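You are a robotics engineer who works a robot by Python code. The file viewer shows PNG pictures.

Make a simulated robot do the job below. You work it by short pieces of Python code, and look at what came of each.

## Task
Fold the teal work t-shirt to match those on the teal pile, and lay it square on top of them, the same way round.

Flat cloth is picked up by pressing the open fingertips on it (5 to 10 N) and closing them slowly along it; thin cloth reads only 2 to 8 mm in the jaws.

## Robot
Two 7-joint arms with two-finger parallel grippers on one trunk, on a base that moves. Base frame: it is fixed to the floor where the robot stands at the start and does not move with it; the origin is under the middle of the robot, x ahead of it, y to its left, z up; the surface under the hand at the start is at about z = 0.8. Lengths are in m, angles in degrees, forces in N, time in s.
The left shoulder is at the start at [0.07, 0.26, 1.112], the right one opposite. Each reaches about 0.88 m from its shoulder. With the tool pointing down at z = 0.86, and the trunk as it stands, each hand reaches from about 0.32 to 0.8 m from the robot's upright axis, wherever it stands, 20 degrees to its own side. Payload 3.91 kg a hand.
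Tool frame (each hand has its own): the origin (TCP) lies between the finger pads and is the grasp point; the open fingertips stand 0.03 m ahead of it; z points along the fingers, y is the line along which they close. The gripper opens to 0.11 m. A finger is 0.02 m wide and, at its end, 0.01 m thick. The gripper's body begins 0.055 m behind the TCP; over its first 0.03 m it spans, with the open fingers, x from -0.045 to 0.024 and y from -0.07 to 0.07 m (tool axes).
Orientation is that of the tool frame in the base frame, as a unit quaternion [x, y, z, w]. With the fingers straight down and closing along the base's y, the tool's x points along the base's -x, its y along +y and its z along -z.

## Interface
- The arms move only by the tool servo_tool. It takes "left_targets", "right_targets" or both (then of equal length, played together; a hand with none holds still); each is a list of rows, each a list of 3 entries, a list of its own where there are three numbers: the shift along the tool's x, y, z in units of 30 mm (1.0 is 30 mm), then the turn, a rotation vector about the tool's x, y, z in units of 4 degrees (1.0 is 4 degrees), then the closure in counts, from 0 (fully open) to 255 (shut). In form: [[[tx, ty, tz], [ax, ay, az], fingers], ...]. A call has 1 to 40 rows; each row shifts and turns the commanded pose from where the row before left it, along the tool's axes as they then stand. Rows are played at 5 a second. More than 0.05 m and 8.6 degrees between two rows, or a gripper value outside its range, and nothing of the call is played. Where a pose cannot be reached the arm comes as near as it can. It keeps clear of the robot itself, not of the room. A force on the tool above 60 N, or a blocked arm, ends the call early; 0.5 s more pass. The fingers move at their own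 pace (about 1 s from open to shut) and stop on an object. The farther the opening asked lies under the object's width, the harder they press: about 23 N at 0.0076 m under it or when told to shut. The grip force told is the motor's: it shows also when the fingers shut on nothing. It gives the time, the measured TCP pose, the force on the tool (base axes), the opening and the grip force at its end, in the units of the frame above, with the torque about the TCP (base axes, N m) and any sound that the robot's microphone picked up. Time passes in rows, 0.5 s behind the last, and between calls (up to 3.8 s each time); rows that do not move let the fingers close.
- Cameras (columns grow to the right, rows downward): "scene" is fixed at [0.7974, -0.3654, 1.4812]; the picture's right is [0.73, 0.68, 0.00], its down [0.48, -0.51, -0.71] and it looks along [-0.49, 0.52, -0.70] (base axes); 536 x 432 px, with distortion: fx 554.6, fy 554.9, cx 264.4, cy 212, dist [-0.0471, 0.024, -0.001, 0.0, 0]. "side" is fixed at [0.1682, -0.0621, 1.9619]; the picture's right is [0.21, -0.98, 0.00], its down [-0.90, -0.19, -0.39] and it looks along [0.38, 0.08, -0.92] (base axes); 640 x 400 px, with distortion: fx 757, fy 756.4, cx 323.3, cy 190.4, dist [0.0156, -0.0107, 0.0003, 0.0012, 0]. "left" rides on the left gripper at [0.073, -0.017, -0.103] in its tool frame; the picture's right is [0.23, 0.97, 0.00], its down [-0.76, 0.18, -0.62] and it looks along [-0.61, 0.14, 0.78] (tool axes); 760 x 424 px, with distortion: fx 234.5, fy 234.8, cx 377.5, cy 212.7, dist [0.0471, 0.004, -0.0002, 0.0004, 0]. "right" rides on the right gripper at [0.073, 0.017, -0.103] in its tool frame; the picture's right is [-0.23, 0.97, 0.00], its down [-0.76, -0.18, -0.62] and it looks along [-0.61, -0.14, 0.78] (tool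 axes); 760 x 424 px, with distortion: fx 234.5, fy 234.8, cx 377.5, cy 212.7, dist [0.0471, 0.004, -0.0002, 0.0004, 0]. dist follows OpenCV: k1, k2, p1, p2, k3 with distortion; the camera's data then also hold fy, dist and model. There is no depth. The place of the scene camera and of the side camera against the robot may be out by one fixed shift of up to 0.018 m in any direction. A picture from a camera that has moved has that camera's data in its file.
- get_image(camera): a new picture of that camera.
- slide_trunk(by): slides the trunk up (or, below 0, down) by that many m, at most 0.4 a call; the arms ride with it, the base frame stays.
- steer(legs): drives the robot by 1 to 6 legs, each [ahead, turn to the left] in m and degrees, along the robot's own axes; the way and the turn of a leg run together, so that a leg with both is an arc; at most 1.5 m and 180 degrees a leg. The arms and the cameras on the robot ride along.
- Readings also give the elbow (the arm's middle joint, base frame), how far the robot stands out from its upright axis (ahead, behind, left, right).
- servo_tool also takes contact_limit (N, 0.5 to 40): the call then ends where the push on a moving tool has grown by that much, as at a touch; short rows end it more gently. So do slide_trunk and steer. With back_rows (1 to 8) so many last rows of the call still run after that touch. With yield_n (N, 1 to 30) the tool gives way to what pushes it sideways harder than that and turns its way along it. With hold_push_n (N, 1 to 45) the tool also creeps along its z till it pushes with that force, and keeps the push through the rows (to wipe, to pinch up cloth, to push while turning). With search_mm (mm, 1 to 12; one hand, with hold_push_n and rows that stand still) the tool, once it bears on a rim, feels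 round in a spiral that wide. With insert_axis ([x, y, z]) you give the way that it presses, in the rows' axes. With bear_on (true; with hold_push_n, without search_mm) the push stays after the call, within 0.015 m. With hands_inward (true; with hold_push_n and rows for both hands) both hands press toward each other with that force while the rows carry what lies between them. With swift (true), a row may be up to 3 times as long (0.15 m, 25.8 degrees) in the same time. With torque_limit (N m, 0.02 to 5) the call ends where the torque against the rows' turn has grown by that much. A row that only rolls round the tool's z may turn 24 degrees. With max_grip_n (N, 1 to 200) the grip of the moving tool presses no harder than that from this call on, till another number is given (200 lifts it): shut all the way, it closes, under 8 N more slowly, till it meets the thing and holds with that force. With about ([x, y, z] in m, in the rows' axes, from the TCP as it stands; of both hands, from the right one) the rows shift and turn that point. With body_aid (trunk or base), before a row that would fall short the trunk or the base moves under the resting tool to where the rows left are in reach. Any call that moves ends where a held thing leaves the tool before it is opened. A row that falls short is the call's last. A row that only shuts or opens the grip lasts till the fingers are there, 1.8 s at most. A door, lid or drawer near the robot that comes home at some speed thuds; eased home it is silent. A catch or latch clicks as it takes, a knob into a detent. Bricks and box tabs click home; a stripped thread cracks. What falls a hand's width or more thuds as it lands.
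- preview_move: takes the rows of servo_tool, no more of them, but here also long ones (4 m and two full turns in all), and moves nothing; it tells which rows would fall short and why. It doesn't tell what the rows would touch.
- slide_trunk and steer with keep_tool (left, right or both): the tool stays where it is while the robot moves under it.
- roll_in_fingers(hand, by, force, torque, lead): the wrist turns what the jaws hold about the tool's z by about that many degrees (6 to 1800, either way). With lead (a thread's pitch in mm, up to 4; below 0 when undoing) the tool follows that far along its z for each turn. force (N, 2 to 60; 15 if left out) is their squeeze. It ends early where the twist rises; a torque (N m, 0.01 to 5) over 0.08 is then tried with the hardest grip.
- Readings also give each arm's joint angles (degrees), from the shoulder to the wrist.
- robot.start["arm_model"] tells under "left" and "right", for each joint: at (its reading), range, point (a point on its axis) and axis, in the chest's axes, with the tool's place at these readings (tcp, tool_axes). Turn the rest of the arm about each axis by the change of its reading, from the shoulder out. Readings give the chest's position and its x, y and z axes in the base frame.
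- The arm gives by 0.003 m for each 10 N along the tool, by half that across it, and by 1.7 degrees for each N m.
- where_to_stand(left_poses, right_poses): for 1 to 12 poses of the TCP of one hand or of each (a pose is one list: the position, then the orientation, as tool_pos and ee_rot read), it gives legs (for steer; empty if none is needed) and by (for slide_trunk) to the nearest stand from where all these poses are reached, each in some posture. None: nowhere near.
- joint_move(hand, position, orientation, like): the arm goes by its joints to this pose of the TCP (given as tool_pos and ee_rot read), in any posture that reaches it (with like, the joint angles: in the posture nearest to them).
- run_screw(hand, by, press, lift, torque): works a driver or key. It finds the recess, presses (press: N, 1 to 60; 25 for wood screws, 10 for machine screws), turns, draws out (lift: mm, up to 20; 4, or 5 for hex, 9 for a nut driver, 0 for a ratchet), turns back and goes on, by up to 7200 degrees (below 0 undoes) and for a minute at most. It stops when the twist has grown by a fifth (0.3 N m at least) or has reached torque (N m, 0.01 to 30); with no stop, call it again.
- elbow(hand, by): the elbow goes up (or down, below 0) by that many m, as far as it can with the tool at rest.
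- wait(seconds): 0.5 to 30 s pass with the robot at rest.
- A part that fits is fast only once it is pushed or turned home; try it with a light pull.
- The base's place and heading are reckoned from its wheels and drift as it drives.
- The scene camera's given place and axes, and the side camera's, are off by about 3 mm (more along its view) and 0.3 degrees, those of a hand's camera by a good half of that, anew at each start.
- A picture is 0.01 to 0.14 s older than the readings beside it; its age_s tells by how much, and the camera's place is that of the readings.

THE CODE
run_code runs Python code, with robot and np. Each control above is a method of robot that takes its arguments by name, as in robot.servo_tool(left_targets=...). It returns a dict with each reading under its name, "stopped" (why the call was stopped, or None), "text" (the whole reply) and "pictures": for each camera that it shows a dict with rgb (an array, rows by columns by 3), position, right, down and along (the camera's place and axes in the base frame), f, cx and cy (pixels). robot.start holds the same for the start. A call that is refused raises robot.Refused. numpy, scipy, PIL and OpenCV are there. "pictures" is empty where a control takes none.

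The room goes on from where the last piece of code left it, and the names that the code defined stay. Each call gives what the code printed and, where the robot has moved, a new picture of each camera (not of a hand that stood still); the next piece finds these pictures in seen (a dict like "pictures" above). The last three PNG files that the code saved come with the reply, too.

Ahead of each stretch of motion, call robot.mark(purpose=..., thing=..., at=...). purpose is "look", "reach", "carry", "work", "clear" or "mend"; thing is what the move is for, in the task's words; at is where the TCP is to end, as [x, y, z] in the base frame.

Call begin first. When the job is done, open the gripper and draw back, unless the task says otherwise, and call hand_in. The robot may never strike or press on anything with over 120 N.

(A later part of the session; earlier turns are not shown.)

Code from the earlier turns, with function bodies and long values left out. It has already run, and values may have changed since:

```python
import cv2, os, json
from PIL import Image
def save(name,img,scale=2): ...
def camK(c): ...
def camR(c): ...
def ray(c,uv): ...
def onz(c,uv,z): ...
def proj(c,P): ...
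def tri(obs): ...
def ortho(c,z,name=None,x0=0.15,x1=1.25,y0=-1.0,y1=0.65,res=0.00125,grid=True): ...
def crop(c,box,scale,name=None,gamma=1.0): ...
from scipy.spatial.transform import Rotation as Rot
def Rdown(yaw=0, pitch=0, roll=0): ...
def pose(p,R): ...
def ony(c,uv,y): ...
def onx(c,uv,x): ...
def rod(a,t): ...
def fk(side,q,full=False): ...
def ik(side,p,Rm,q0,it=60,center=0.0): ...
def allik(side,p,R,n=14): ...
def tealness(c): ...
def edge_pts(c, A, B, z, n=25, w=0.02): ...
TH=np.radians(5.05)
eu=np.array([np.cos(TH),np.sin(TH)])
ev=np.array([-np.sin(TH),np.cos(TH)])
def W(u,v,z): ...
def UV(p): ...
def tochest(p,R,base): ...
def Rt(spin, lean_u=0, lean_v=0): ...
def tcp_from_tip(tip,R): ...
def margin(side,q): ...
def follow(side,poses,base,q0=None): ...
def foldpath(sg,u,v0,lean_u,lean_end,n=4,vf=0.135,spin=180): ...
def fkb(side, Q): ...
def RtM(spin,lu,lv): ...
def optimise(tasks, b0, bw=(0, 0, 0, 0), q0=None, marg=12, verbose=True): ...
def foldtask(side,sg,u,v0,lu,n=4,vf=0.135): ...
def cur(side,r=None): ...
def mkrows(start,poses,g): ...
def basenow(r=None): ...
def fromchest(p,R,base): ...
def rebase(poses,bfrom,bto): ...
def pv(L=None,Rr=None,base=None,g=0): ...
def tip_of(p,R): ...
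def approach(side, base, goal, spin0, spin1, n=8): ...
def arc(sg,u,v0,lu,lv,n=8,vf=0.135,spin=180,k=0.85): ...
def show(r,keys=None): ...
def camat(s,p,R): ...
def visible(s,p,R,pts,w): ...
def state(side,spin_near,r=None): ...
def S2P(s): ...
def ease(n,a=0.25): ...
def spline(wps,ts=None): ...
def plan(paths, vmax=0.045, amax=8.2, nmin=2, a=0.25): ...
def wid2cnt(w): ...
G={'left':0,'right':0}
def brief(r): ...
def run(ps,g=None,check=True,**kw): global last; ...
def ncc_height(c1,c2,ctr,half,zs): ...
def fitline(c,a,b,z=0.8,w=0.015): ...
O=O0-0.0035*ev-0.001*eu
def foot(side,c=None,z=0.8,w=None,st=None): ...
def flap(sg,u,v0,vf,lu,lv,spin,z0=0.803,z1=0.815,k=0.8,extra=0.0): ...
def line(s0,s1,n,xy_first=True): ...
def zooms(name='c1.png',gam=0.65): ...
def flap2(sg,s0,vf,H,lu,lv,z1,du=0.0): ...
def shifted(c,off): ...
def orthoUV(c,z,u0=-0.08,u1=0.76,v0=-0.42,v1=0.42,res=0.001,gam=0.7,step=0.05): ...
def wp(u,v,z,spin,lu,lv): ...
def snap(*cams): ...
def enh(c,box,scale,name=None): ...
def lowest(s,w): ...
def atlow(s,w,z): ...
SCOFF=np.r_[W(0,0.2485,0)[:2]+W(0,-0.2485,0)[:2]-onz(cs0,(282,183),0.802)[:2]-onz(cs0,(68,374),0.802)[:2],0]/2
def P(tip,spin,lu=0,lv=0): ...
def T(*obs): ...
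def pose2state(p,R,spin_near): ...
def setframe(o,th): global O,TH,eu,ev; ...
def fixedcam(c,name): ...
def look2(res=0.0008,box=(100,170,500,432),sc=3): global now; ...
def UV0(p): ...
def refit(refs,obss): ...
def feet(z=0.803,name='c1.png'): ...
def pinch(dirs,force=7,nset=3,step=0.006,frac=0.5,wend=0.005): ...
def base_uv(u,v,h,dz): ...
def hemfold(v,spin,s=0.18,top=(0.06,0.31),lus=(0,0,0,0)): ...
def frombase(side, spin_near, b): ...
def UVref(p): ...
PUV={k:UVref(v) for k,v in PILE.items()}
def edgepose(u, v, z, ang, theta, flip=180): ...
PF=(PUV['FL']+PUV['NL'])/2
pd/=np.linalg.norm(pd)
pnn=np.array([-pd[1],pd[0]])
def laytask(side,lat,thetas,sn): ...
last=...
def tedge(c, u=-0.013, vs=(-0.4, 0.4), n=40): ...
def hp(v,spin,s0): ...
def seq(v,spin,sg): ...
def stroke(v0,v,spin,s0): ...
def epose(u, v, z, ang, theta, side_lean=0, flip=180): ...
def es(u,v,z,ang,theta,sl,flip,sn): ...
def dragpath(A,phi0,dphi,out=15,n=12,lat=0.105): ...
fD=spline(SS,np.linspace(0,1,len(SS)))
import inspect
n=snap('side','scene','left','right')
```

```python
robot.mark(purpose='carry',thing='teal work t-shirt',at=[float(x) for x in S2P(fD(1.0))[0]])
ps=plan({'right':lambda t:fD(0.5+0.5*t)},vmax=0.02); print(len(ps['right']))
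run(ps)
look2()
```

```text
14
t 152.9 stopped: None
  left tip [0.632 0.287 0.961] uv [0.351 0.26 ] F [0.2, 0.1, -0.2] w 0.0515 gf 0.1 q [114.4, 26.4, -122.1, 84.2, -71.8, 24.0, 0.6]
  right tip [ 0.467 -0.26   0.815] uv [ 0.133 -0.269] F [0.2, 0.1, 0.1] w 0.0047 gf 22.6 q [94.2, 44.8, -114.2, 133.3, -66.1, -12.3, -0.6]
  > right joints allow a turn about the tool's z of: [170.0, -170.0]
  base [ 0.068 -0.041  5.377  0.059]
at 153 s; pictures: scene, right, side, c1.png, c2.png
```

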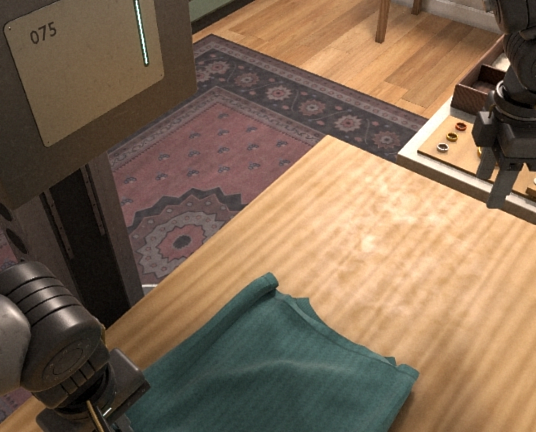

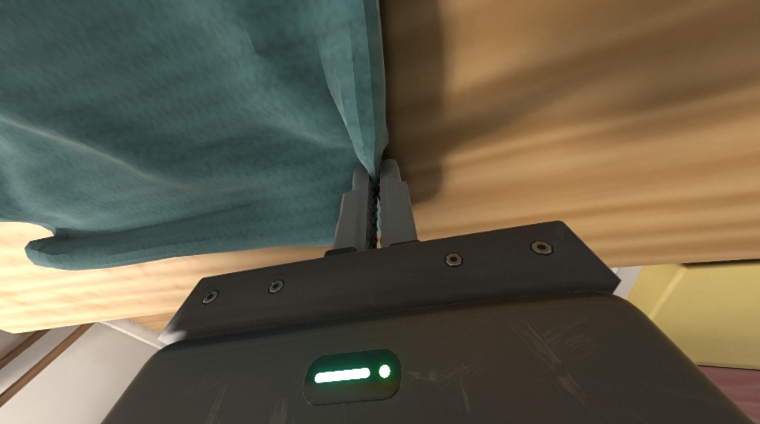

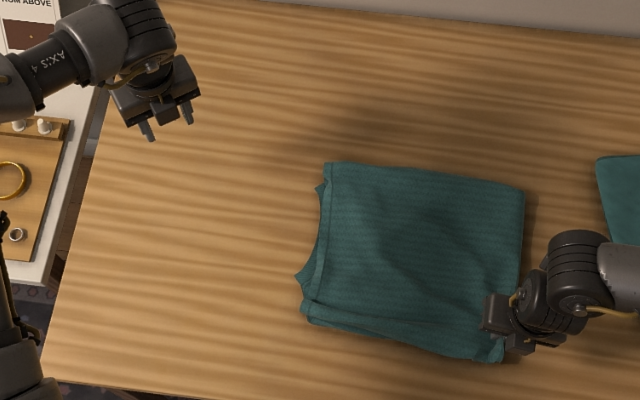

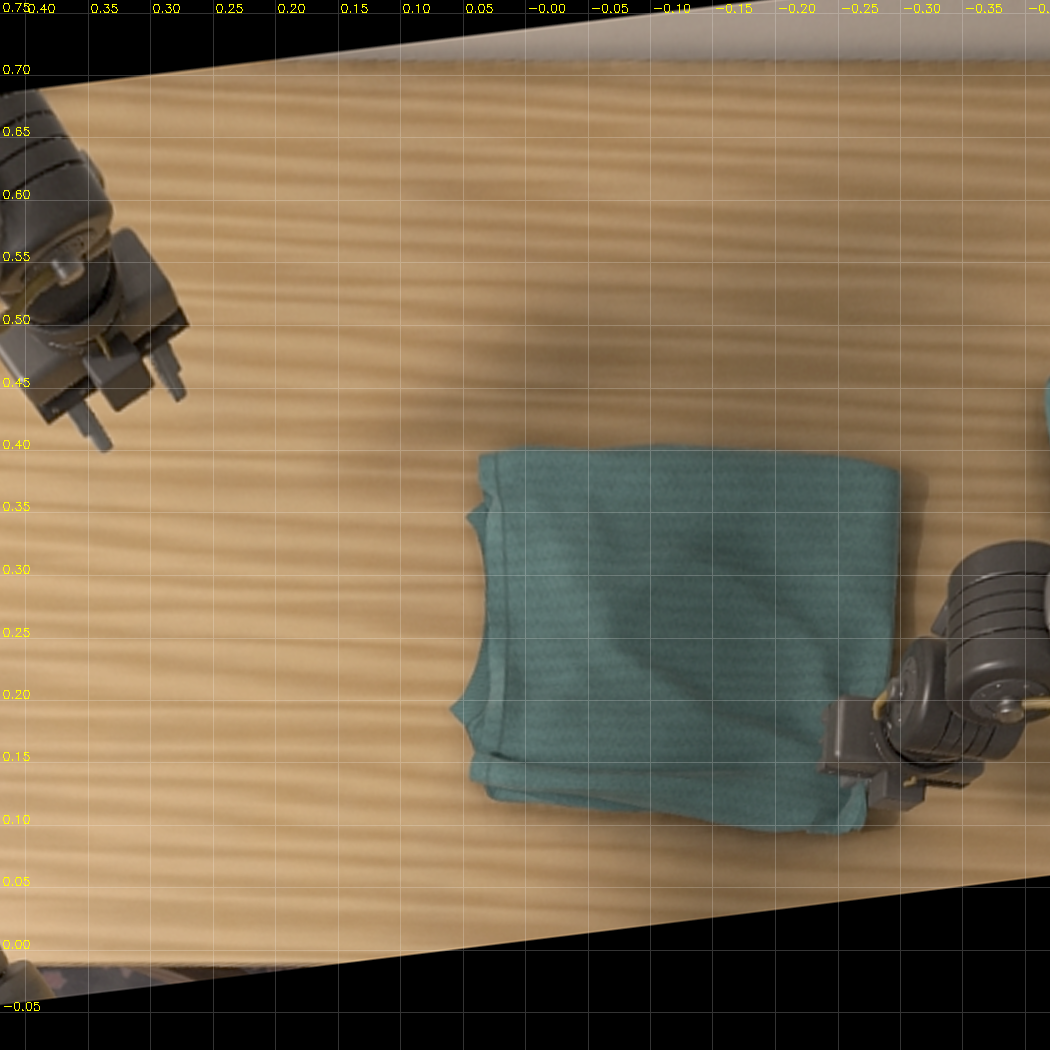

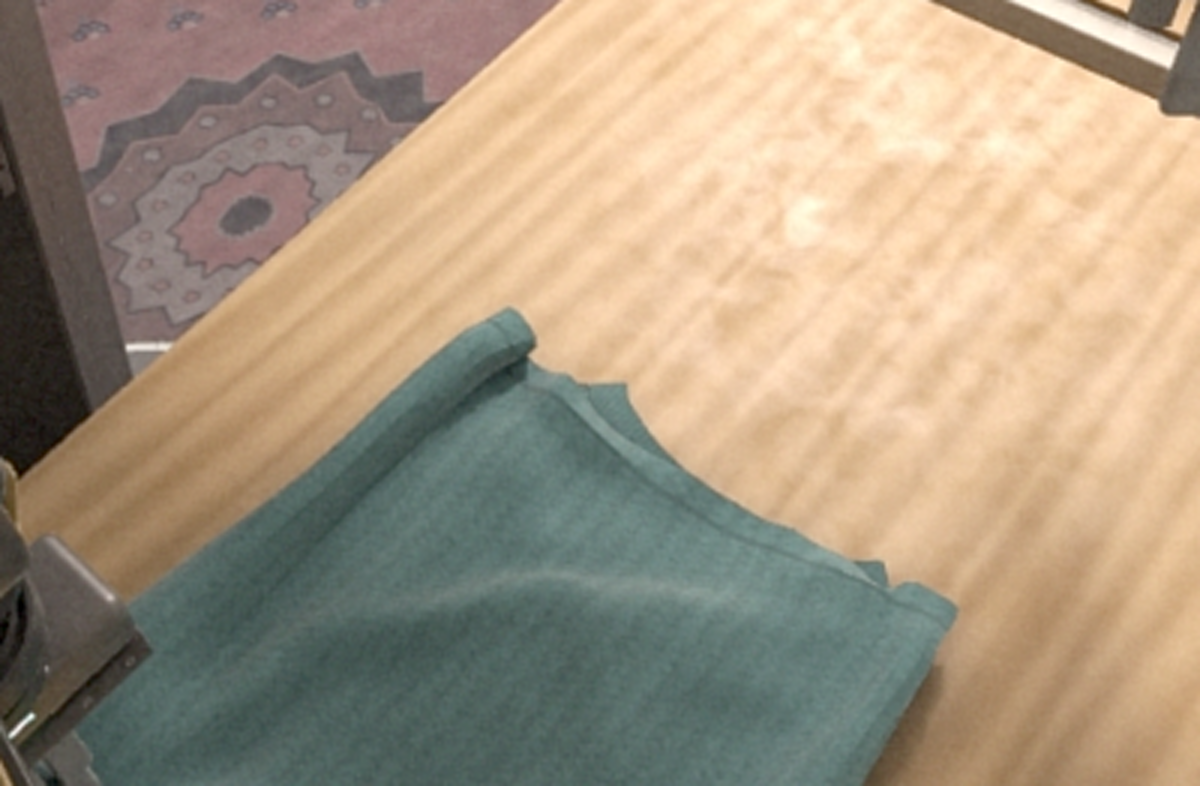

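```python
n=snap('right','side','left')
enh(n['right'],(280,0,480,260),4,'a1.png')
enh(n['side'],(400,150,600,380),4,'a2.png')
Image.fromarray(crop(n['left'],(0,0,760,424),1.6,gamma=0.7)).save('a3.png')
print(last['text'])
```

```text
t: 152.9
left_tool_pos: [0.6326, 0.2871, 0.9909]
left_ee_rot: [0.938, 0.347, -0.003, -0.001]
left_force: [0.2, 0.1, -0.2]
left_moment: [0.0, 0.01, 0.0]
left_gripper_width: 0.0515
left_finger_force: 0.1
left_joint angles: [114.4, 26.4, -122.1, 84.2, -71.8, 24.0, 0.6]
left_elbow: [0.424, 0.399, 1.301]
right_tool_pos: [0.467, -0.2633, 0.8449]
right_ee_rot: [0.999, 0.005, 0.001, -0.051]
right_force: [0.2, 0.1, 0.1]
right_moment: [0.05, 0.09, -0.02]
right_gripper_width: 0.0047
right_finger_force: 22.6
right_joint angles: [94.2, 44.8, -114.2, 133.3, -66.1, -12.3, -0.6]
right_elbow: [0.472, -0.512, 1.179]
right joints allow a turn about the tool's z of: [170.0, -170.0]
trunk travel left (down, up): [-0.682, 0.258]
robot x, y, heading: [0.0646, -0.0428, 5.5]
stands out: [0.67, 0.28, 0.49, 0.58]
chest position: [0.0682, -0.0411, 1.1766]
chest axes: [[0.9956, 0.0937, -0.0002], [-0.0937, 0.9956, -0.0002], [0.0002, 0.0002, 1.0]]
at 157 s; pictures: a1.png, a2.png, a3.png
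```

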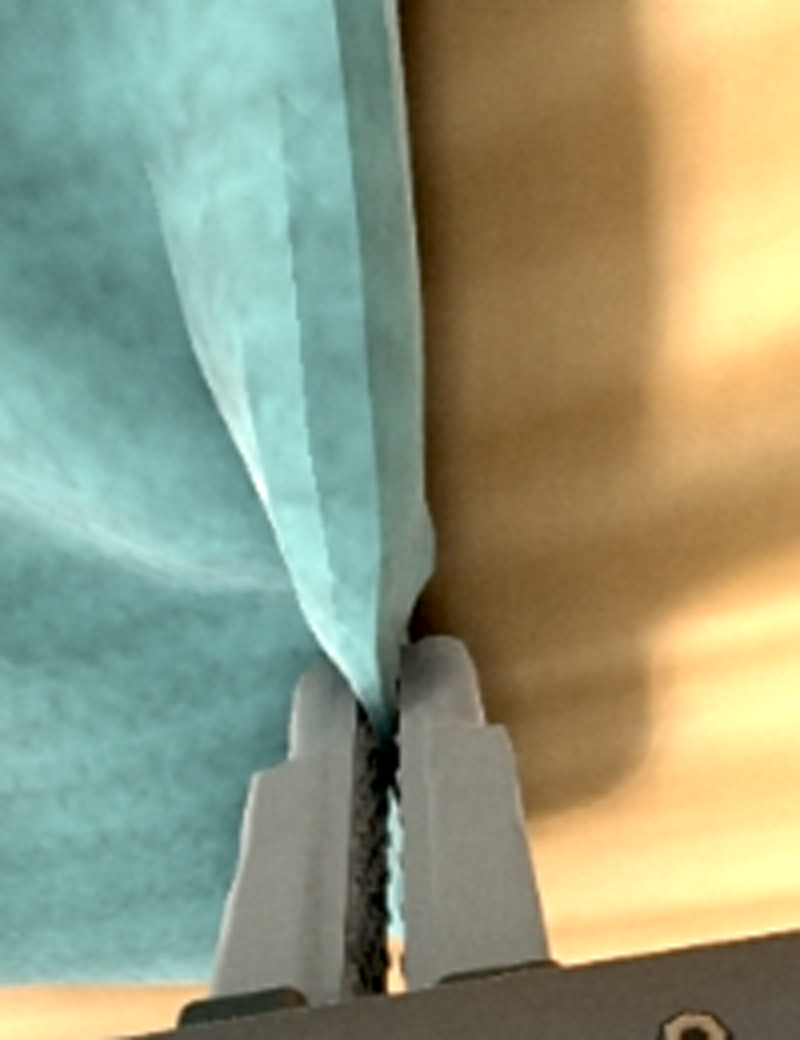

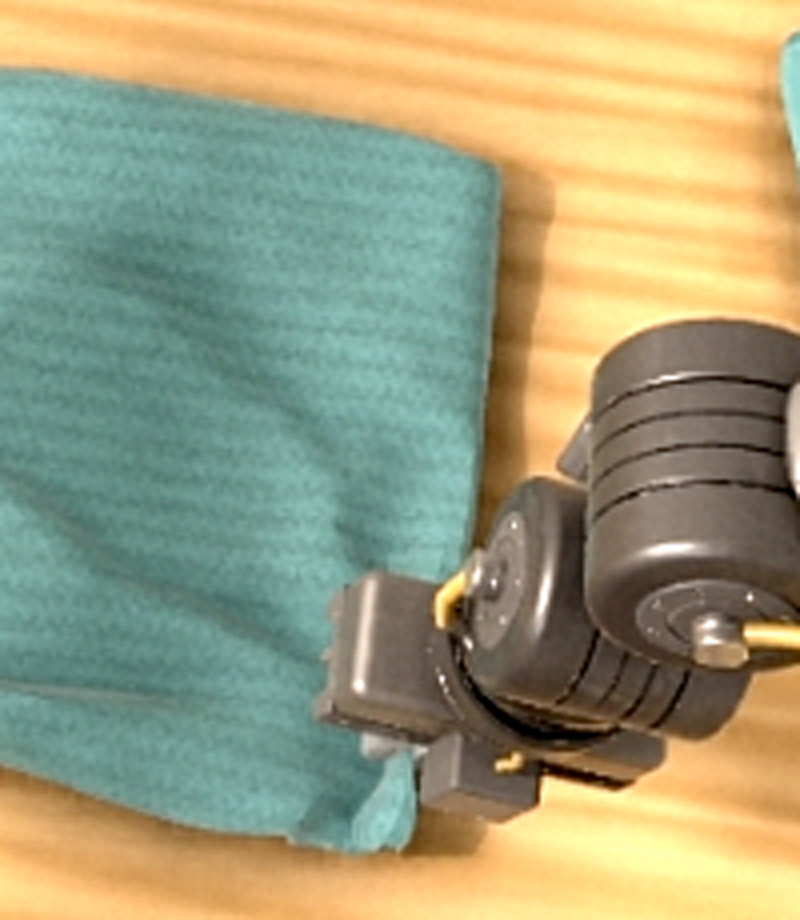

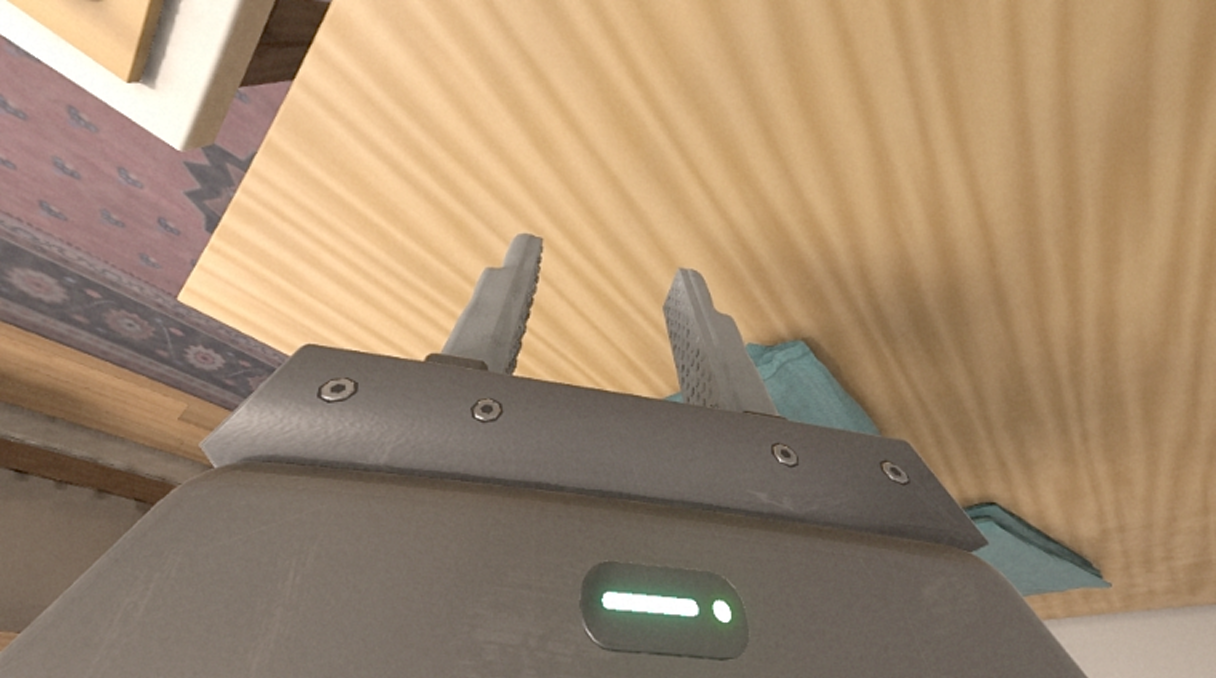

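```python
pics={}
for k,v in list(globals().items()):
    if isinstance(v,dict):
        if 'rgb' in v: pics[k]=v['rgb'].shape
        elif any(isinstance(x,dict) and 'rgb' in x for x in v.values()): pics[k]=list(v.keys())
        elif 'pictures' in v and v['pictures']: pics[k]=('res',list(v['pictures'].keys()))
print(pics)
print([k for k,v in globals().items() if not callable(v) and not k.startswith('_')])
print(robot.start['text'][:3000])
Image.fromarray(crop(robot.start['pictures']['scene'],(0,0,536,432),2,gamma=0.6)).save('a1.png')
Image.fromarray(crop(seen['scene'],(0,0,536,432),2,gamma=0.6)).save('a2.png')
```

```text
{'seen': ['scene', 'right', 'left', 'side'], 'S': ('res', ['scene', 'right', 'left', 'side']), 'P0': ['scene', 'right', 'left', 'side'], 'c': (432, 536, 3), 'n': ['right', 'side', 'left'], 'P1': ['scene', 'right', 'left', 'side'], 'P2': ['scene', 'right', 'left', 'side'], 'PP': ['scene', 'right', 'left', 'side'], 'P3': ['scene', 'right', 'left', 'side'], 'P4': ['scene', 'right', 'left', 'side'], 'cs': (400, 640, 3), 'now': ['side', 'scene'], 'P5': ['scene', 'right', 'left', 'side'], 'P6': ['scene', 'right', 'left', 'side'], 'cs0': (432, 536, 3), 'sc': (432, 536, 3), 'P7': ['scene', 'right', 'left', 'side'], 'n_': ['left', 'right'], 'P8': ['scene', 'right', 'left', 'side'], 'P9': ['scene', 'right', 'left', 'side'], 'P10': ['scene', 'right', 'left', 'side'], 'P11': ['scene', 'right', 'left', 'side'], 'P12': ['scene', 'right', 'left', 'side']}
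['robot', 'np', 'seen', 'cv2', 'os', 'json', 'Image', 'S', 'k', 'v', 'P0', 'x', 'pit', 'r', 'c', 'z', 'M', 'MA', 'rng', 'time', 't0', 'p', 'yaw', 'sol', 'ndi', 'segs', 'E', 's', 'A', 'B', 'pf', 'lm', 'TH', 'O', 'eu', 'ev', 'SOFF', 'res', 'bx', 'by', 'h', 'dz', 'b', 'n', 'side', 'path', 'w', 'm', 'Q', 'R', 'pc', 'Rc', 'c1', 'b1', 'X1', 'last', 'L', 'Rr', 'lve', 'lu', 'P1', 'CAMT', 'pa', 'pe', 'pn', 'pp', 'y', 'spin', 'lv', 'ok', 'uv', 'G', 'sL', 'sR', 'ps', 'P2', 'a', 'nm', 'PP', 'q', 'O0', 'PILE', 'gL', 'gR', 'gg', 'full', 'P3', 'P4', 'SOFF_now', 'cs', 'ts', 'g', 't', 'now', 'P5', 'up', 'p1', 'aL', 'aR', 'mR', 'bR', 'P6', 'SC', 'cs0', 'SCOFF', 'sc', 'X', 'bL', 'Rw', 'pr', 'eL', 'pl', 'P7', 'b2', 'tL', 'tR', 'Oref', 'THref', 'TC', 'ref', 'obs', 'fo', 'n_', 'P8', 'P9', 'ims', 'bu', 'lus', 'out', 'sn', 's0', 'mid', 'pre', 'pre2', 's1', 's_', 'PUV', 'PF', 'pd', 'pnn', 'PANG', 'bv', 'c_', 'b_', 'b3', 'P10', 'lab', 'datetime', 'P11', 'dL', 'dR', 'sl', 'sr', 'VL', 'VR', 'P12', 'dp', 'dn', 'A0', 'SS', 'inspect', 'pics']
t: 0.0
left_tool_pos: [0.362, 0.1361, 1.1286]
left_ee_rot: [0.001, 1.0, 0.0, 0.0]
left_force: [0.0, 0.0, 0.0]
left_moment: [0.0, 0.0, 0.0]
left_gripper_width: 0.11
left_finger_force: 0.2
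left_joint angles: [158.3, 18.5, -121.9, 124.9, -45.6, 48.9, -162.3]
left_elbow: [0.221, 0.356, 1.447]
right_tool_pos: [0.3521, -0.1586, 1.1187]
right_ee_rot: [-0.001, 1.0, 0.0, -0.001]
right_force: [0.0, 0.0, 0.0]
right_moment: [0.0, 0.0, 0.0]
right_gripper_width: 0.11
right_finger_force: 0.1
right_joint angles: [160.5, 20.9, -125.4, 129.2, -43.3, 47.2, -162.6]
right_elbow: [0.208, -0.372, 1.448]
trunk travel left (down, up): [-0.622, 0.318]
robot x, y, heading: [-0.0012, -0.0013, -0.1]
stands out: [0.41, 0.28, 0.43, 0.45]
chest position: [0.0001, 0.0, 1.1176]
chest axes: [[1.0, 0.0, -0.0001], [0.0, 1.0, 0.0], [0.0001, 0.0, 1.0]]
at 157 s; pictures: a1.png, a2.png
```

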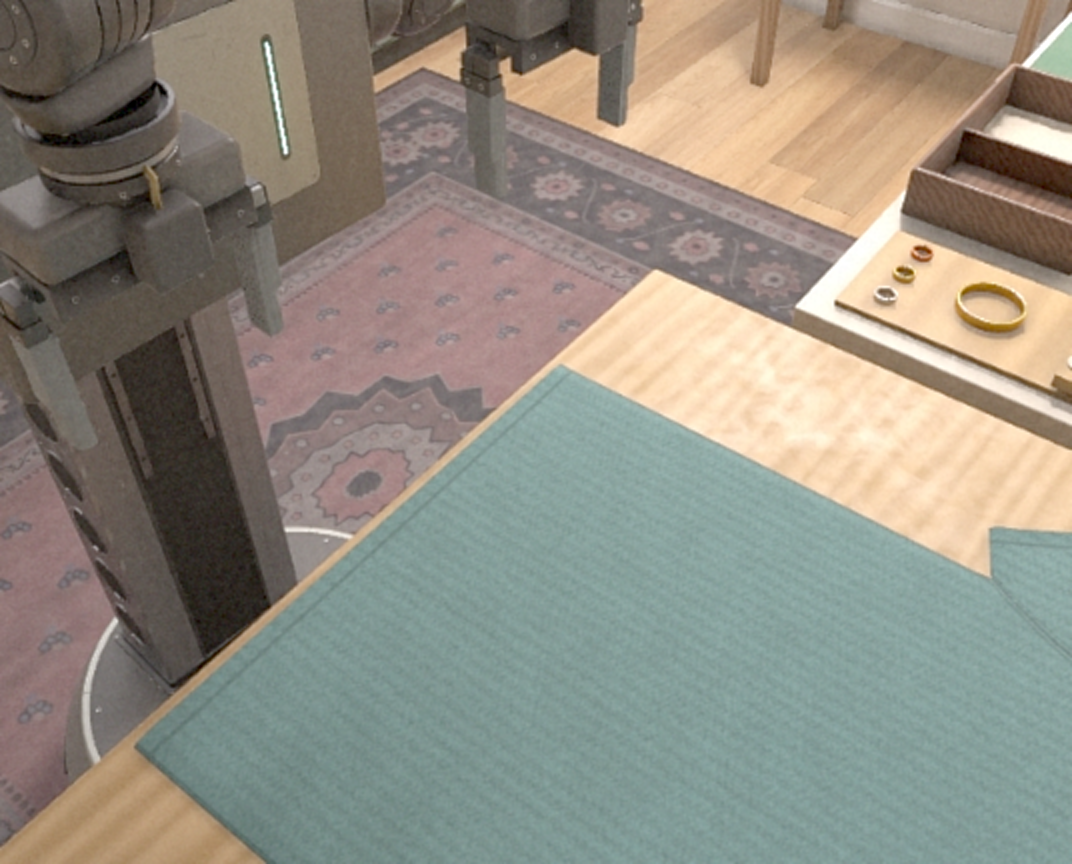

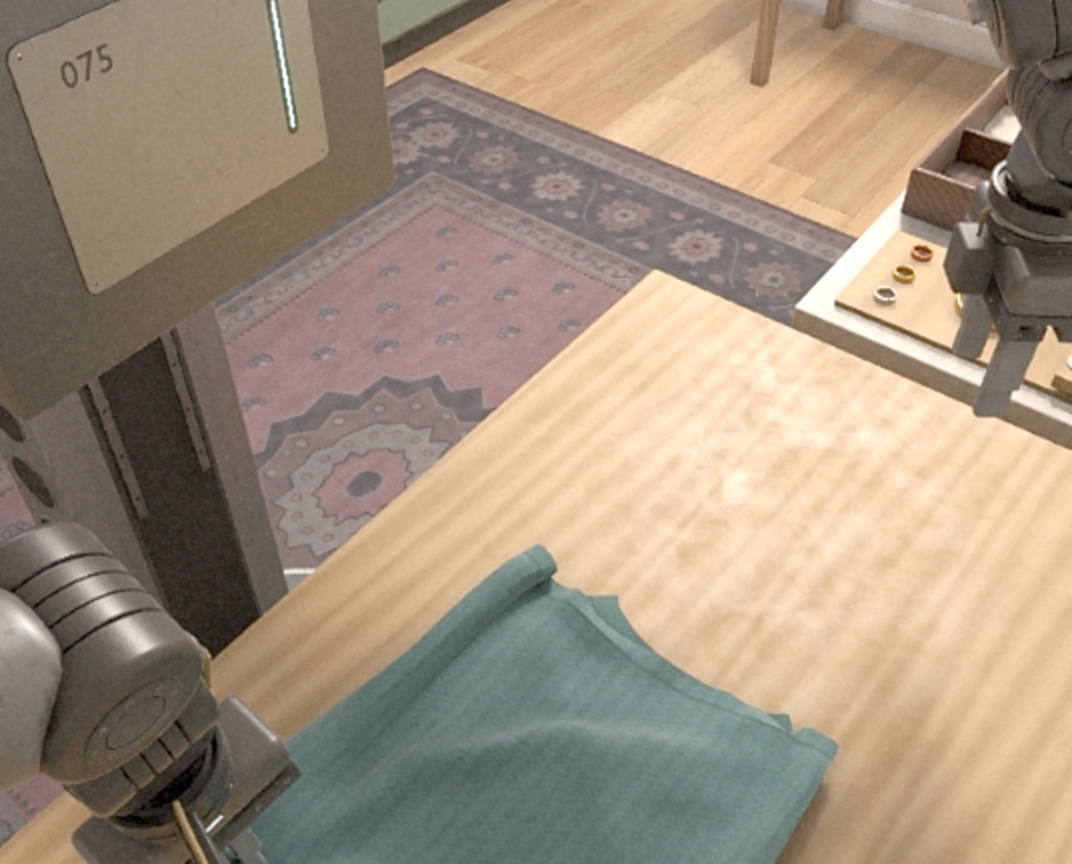

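```python
c=dict(robot.start['pictures']['scene']); c['position']=np.array(c['position'])+SCOFF
from scipy.optimize import least_squares
ring=np.array([(117,618),(97,650),(86,690),(87,730),(98,760),(285,531),(320,531),(352,538)])/2
def f(x):
    return [np.hypot(*onz(c,p,x[0])[:2])-x[1] for p in ring]
s=least_squares(f,[0.25,0.22]); print(s.x,np.round(s.fun,3))
for p in [(175,683),(297,583),(122,630)]: print(onz(c,np.array(p)/2,s.x[0]))
# chest corner: rides with trunk
c2=dict(seen['scene']); c2=fixedcam(c2,'scene')
b=basenow(); Rz=Rot.from_euler('z',-b[2],degrees=True)
d=dict(c2); d['position']=Rz.apply(np.array(c2['position'])-[b[0],b[1],b[3]])
for k in ('right','down','along'): d[k]=Rz.apply(c2[k])
print(tri([(c,np.array([385,205])/2),(d,np.array([393,190])/2)]))
for z in (0.8,0.85,0.9,0.95): print(z,onz(d,np.array([393,190])/2,z),onz(d,np.array([25,420])/2,z))
```

```text
[0.255 0.236] [ 0.003  0.004  0.002  0.    -0.003 -0.002 -0.001 -0.003]
[-0.076 -0.1    0.255]
[-0.088  0.109  0.255]
[-0.197 -0.101  0.255]
(array([0.177, 0.123, 0.977]), [array([0.2, 1. ]), array([-0.3, -1.1])])
0.8 [-0.023  0.315  0.8  ] [-0.026 -0.117  0.8  ]
0.85 [0.035 0.26  0.85 ] [ 0.031 -0.136  0.85 ]
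0.9 [0.092 0.205 0.9  ] [ 0.089 -0.156  0.9  ]
0.95 [0.149 0.151 0.95 ] [ 0.146 -0.176  0.95 ]
at 157 s; pictures: none, as the robot has not moved
```

```python
n=snap('right','side','scene'); cs=fixedcam(n['side'],'side')
a=orthoUV(n['right'],0.82,0.05,0.45,-0.45,-0.1,0.0007); b=orthoUV(cs,0.82,0.05,0.45,-0.45,-0.1,0.0007)
Image.fromarray(np.hstack([a,b])).save('a1.png')
print(UV(n['right']['position']),n['right']['position'][2],UV(cs['position']))
bn=basenow(); print(UV(bn),bn[2]-np.degrees(TH))
sR=state('right',-185); print(sR)
for h in (-40,-44,-48):
    B=base_uv(*UV(bn),h,bn[3])
    gL=es(0.345,-0.277,0.81,86,6,0,180,180); 
    print(h,gL, UV(gL))
    print(pv([S2P(gL+[0,0,0.1,0,0,0]),S2P(gL)],[S2P(sR),S2P(sR)],B))
print(es(0.133,-0.269,0.815,85,6,0,180,-185), es(0.133,-0.269,0.815,85,6,0,0,-185))
```

```text
[ 0.201 -0.305] 0.9464 [-0.144 -0.028]
[-0.243 -0.012] -0.21872400571195705
[   0.467   -0.26     0.815 -184.989    0.654    5.809]
-40 [  0.679  -0.248   0.81  356.022   0.418   5.985] [ 0.345 -0.277]
every row is in reach
-44 [  0.679  -0.248   0.81  356.022   0.418   5.985] [ 0.345 -0.277]
every row is in reach
-48 [  0.679  -0.248   0.81  356.022   0.418   5.985] [ 0.345 -0.277]
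every row is in reach
[   0.467   -0.261    0.815 -364.973    0.522    5.977] [   0.467   -0.261    0.815 -184.973    0.522    5.977]
at 162 s; pictures: scene, side, a1.png
```

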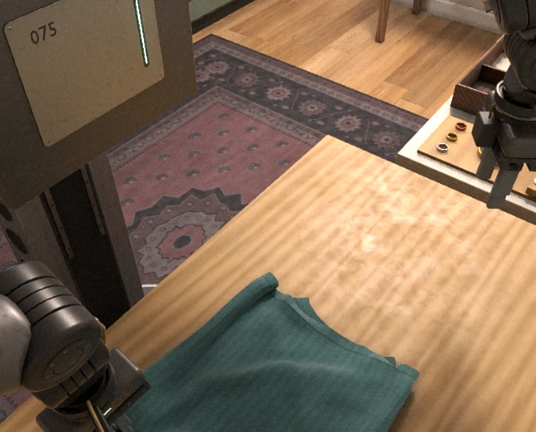

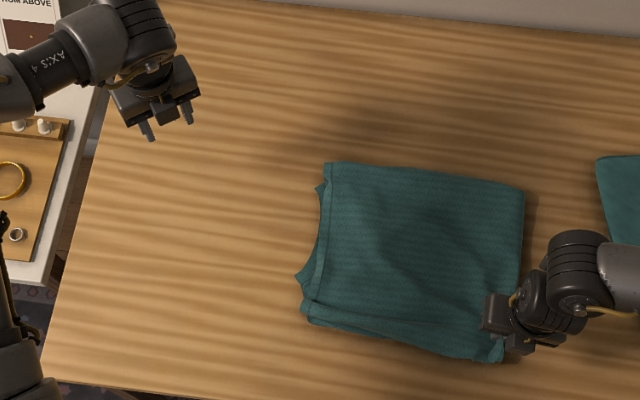

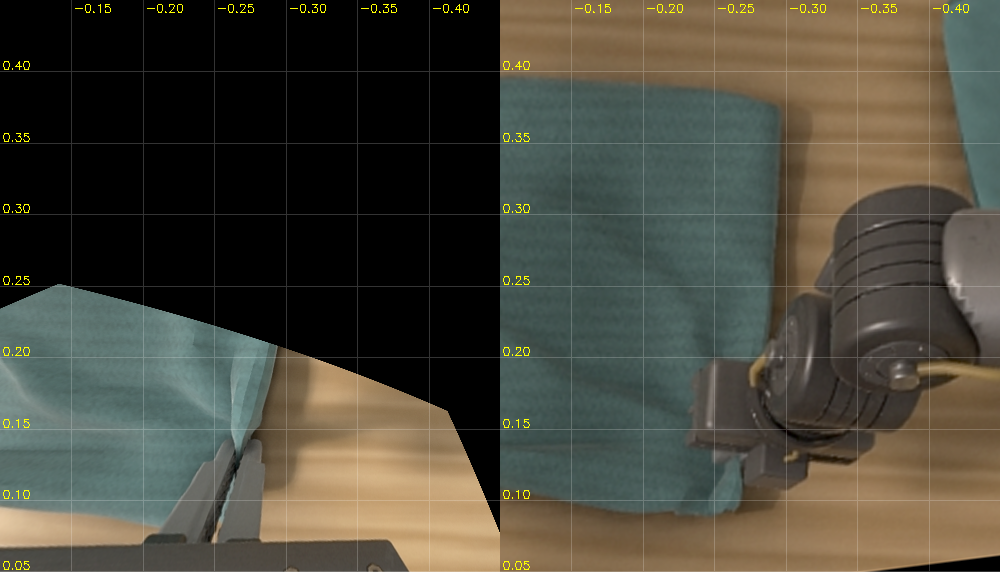

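```python
P13=snap('side','scene','left','right')
tgt=es(0.338,-0.28,0.81,86,6,0,0,180)
robot.mark(purpose='reach',thing='teal work t-shirt (far corner of the folded end)',at=[float(x) for x in S2P(tgt)[0]])
last=robot.steer(legs=[[0,-43.2]],keep_tool='right'); brief(last)
print(state('left',180),state('right',-185)); bn=basenow(); print(UV(bn),bn[2]-np.degrees(TH))
```

```text
t 174.1 stopped: None
  left tip [ 0.701 -0.201  0.961] uv [ 0.371 -0.232] F [0.3, -0.3, -0.2] w 0.0515 gf 0.0 q [113.9, 26.4, -121.5, 84.0, -72.3, 23.6, 0.4]
  right tip [ 0.462 -0.268  0.815] uv [ 0.127 -0.276] F [-0.3, -1.0, 0.5] w 0.0047 gf 23.2 q [92.9, -8.3, -109.5, 86.2, -65.0, 7.3, -33.1]
  base [  0.068  -0.041 -38.924   0.061]
[  0.701  -0.201   0.961 170.735  -0.311   0.272] [   0.462   -0.268    0.815 -186.004    0.957    6.008]
[-0.243 -0.012] -44.51900024037393
at 174 s; pictures: scene, right, left, side
```

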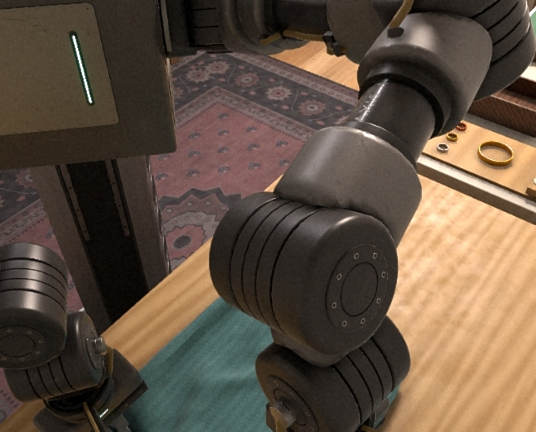

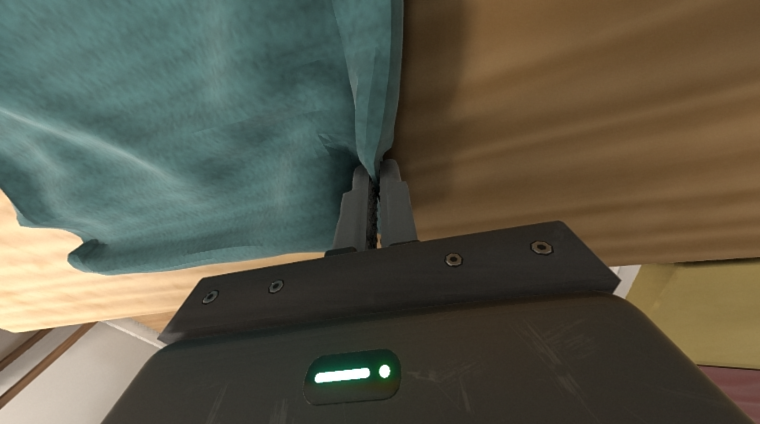

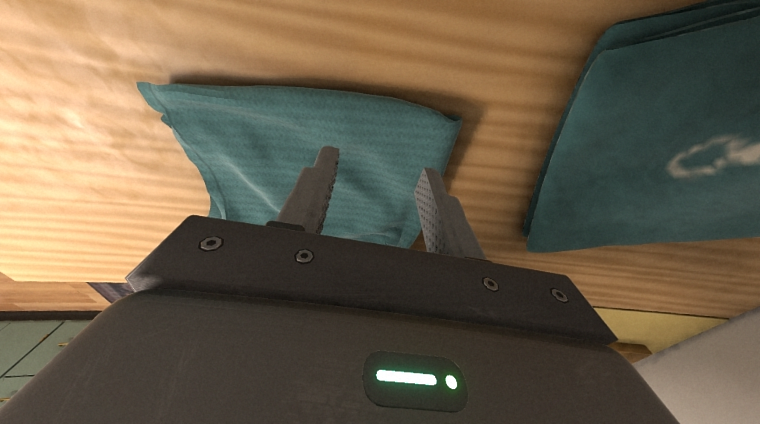

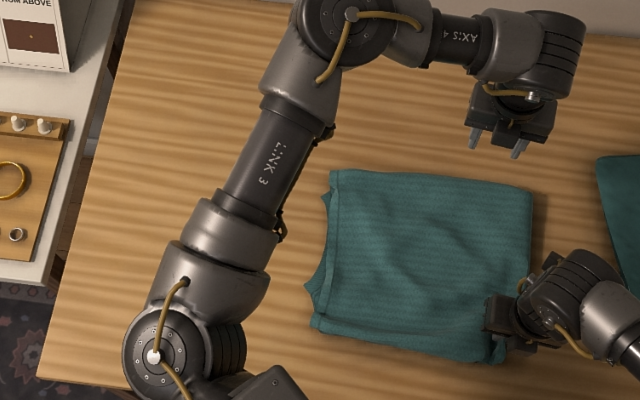

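```python
P14=dict(seen); cs=fixedcam(seen['side'],'side')
box=(0.1,0.55,-0.55,0.1)
a=orthoUV(seen['left'],0.82,*box,0.0006); b=orthoUV(cs,0.82,*box,0.0006)
Image.fromarray(a).save('a1.png'); Image.fromarray(b).save('a2.png')
Image.fromarray(crop(seen['left'],(380,0,760,300),3,gamma=0.6)).save('a3.png')
print(PUV)
e=tedge(seen['right'],vs=(-0.5,0.4),n=60); print(e)
print(tedge(seen['left'],vs=(-0.5,0.4),n=60))
```

```text
{'FL': array([ 0.447, -0.417]), 'NL': array([ 0.174, -0.475]), 'NR': array([ 0.251, -0.8  ]), 'FR': array([ 0.522, -0.733])}
[[-0.017 -0.439]
 [ 0.002  0.049]
 [-0.006  0.064]
 [-0.015  0.08 ]
 [-0.024  0.095]
 [-0.013  0.186]
 [-0.012  0.202]
 [-0.011  0.217]
 [-0.012  0.232]
 [-0.016  0.247]
 [-0.022  0.263]
 [-0.028  0.278]
 [-0.014  0.339]
 [-0.018  0.354]
 [-0.023  0.369]
 [-0.014  0.385]
 [-0.033  0.4  ]]
[[-0.003  0.247]
 [-0.004  0.263]
 [-0.004  0.278]
 [-0.001  0.293]
 [-0.005  0.308]]
at 174 s; pictures: a1.png, a2.png, a3.png
```

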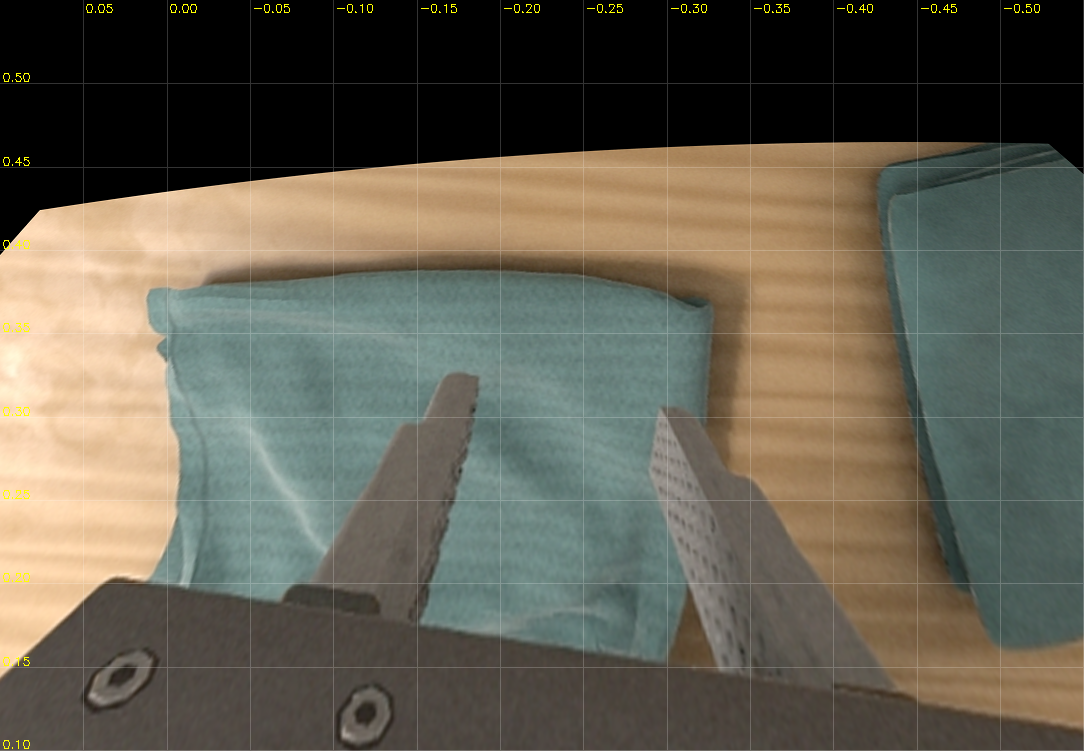

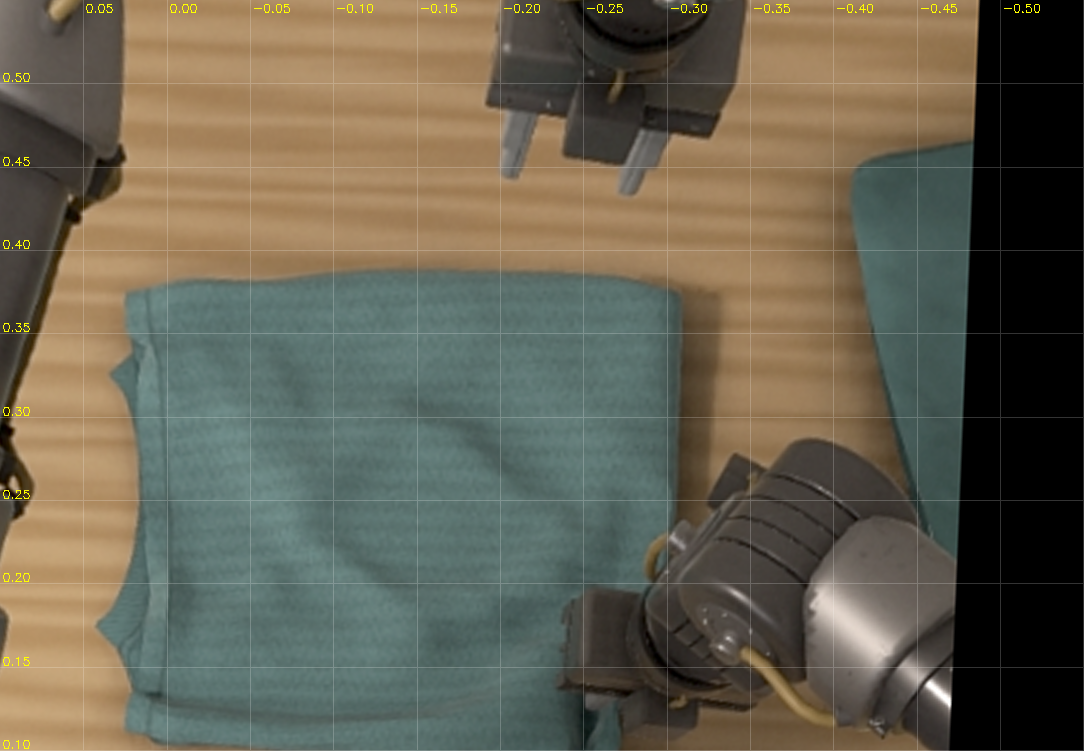

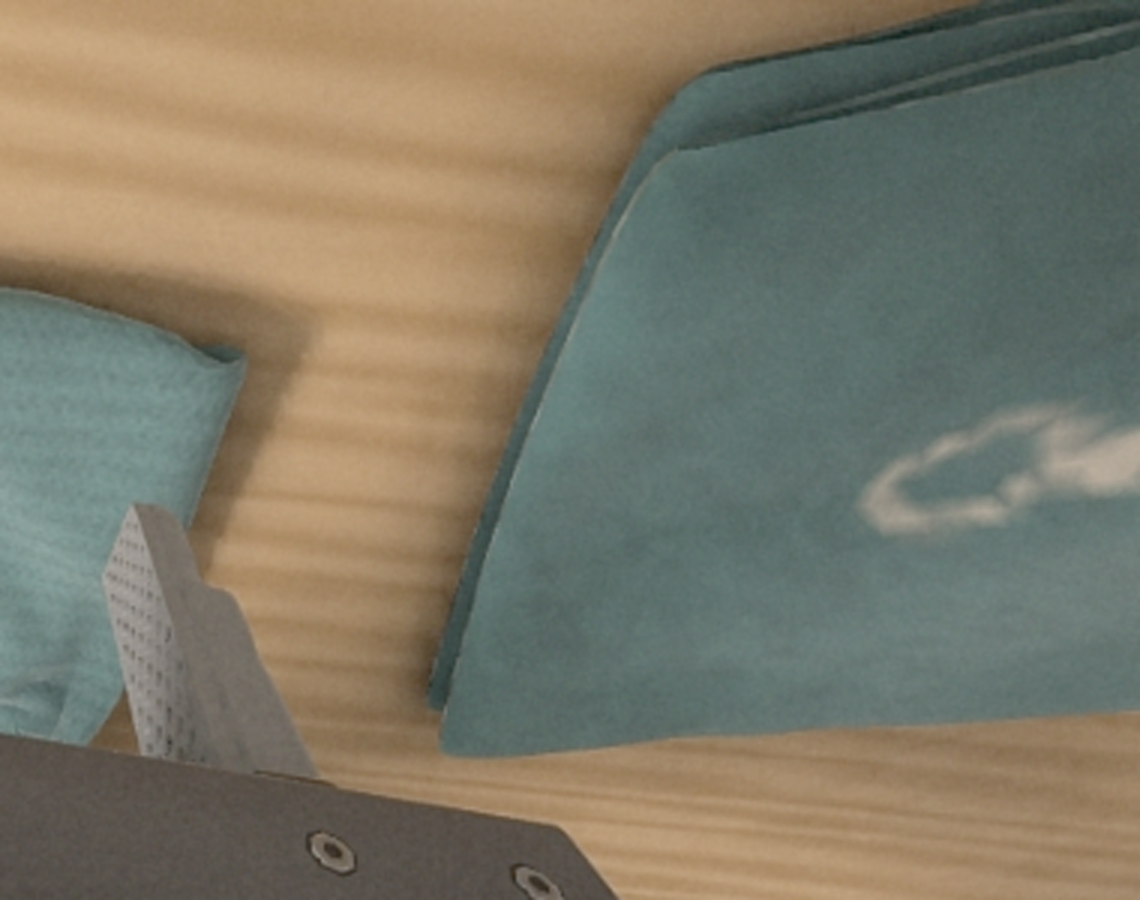

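```python
def fingers_overlay(c,side,pose,w,scale=8,half=40):
    p,R=pose; ctr=proj(c,p+R.apply([0,0,0.01])); x0,y0=int(ctr[0]-half),int(ctr[1]-half)
    im=cv2.resize(c['rgb'][max(y0,0):y0+2*half,max(x0,0):x0+2*half],None,fx=scale,fy=scale,interpolation=cv2.INTER_CUBIC)
    for sg in (-1,1):
        q=np.array([p+R.apply([x,sg*y,0.03]) for x,y in [(-.01,w/2),(.01,w/2),(.01,w/2+.01),(-.01,w/2+.01)]])
        cv2.polylines(im,[np.round((proj(c,q)-[max(x0,0),max(y0,0)]+0.5)*scale-0.5).astype(np.int32)],True,(255,0,0),1)
    return im
pb=(np.array([0.6326,0.2871,0.9909]),Rot.from_quat([0.938,0.347,-0.003,-0.001]))
a=fingers_overlay(fixedcam(P13['side'],'side'),'left',pb,0.0515); b=fingers_overlay(cs,'left',cur('left'),0.0515)
Image.fromarray(np.hstack([a,b])).save('a1.png')
```

```text
at 174 s; pictures: a1.png
```

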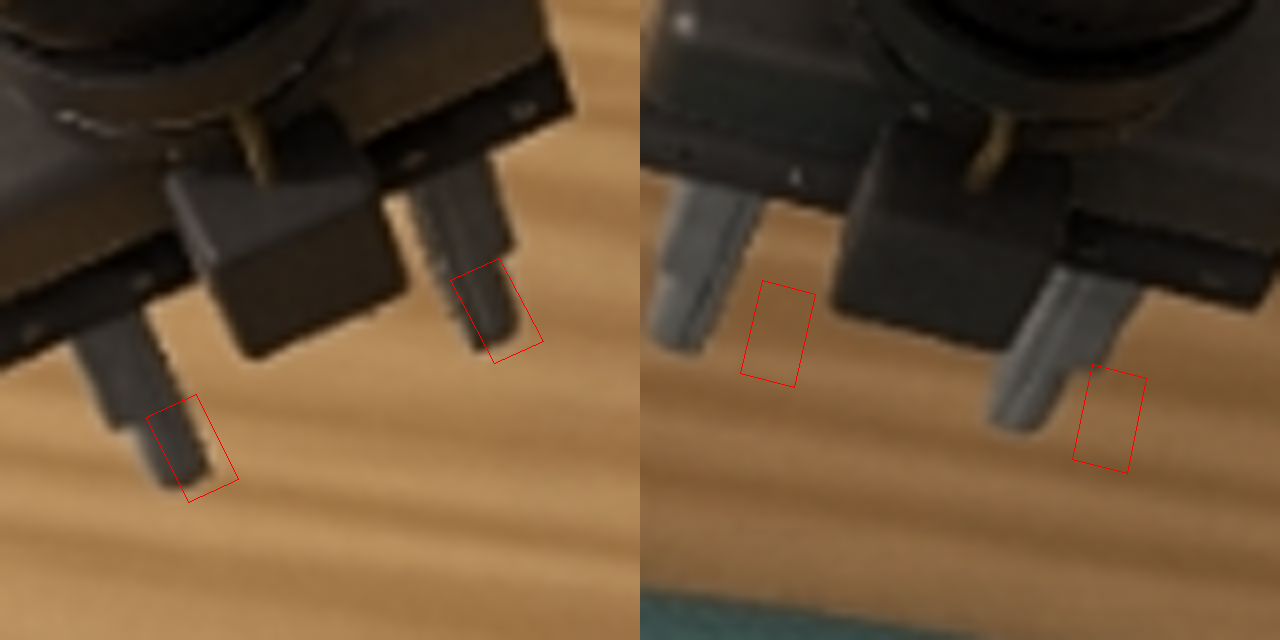

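```python
def rotframe(deg,shift=(0,0)):
    b=np.array(basenow()[:2]); t=np.radians(deg); Rm=np.array([[np.cos(t),-np.sin(t)],[np.sin(t),np.cos(t)]])
    setframe(b+Rm@(O-b)+shift[0]*eu+shift[1]*ev,TH+t)
rotframe(-1.4)
cs=fixedcam(seen['side'],'side')
box=(0.1,0.5,-0.55,0.1)
a=orthoUV(seen['left'],0.82,*box,0.0006); b=orthoUV(cs,0.82,*box,0.0006)
Image.fromarray(np.vstack([a,b])).save('a1.png')
print('cornerB',T((seen['left'],np.array([461.5,119.5])),(cs,np.array([532,185.]))))
for nm,p in [('FLtop',(380+667/3,152/3)),('NLtop',(380+443/3,752/3))]: print(nm,UV(onz(seen['left'],np.array(p),0.826)))
for nm,p in [('FLbot',(380+690/3,78/3)),('NLbot',(380+430/3,705/3))]: print(nm,UV(onz(seen['left'],np.array(p),0.805)))
print(state('left',180),UV(state('left',180)),UV(state('right',-185)))
```

```text
cornerB (array([ 0.38 , -0.304,  0.838]), np.float64(0.8))
FLtop [ 0.443 -0.414]
NLtop [ 0.181 -0.482]
FLbot [ 0.46  -0.424]
NLbot [ 0.196 -0.478]
[  0.701  -0.201   0.961 172.135  -0.318   0.264] [ 0.377 -0.217] [ 0.134 -0.267]
at 174 s; pictures: a1.png
```

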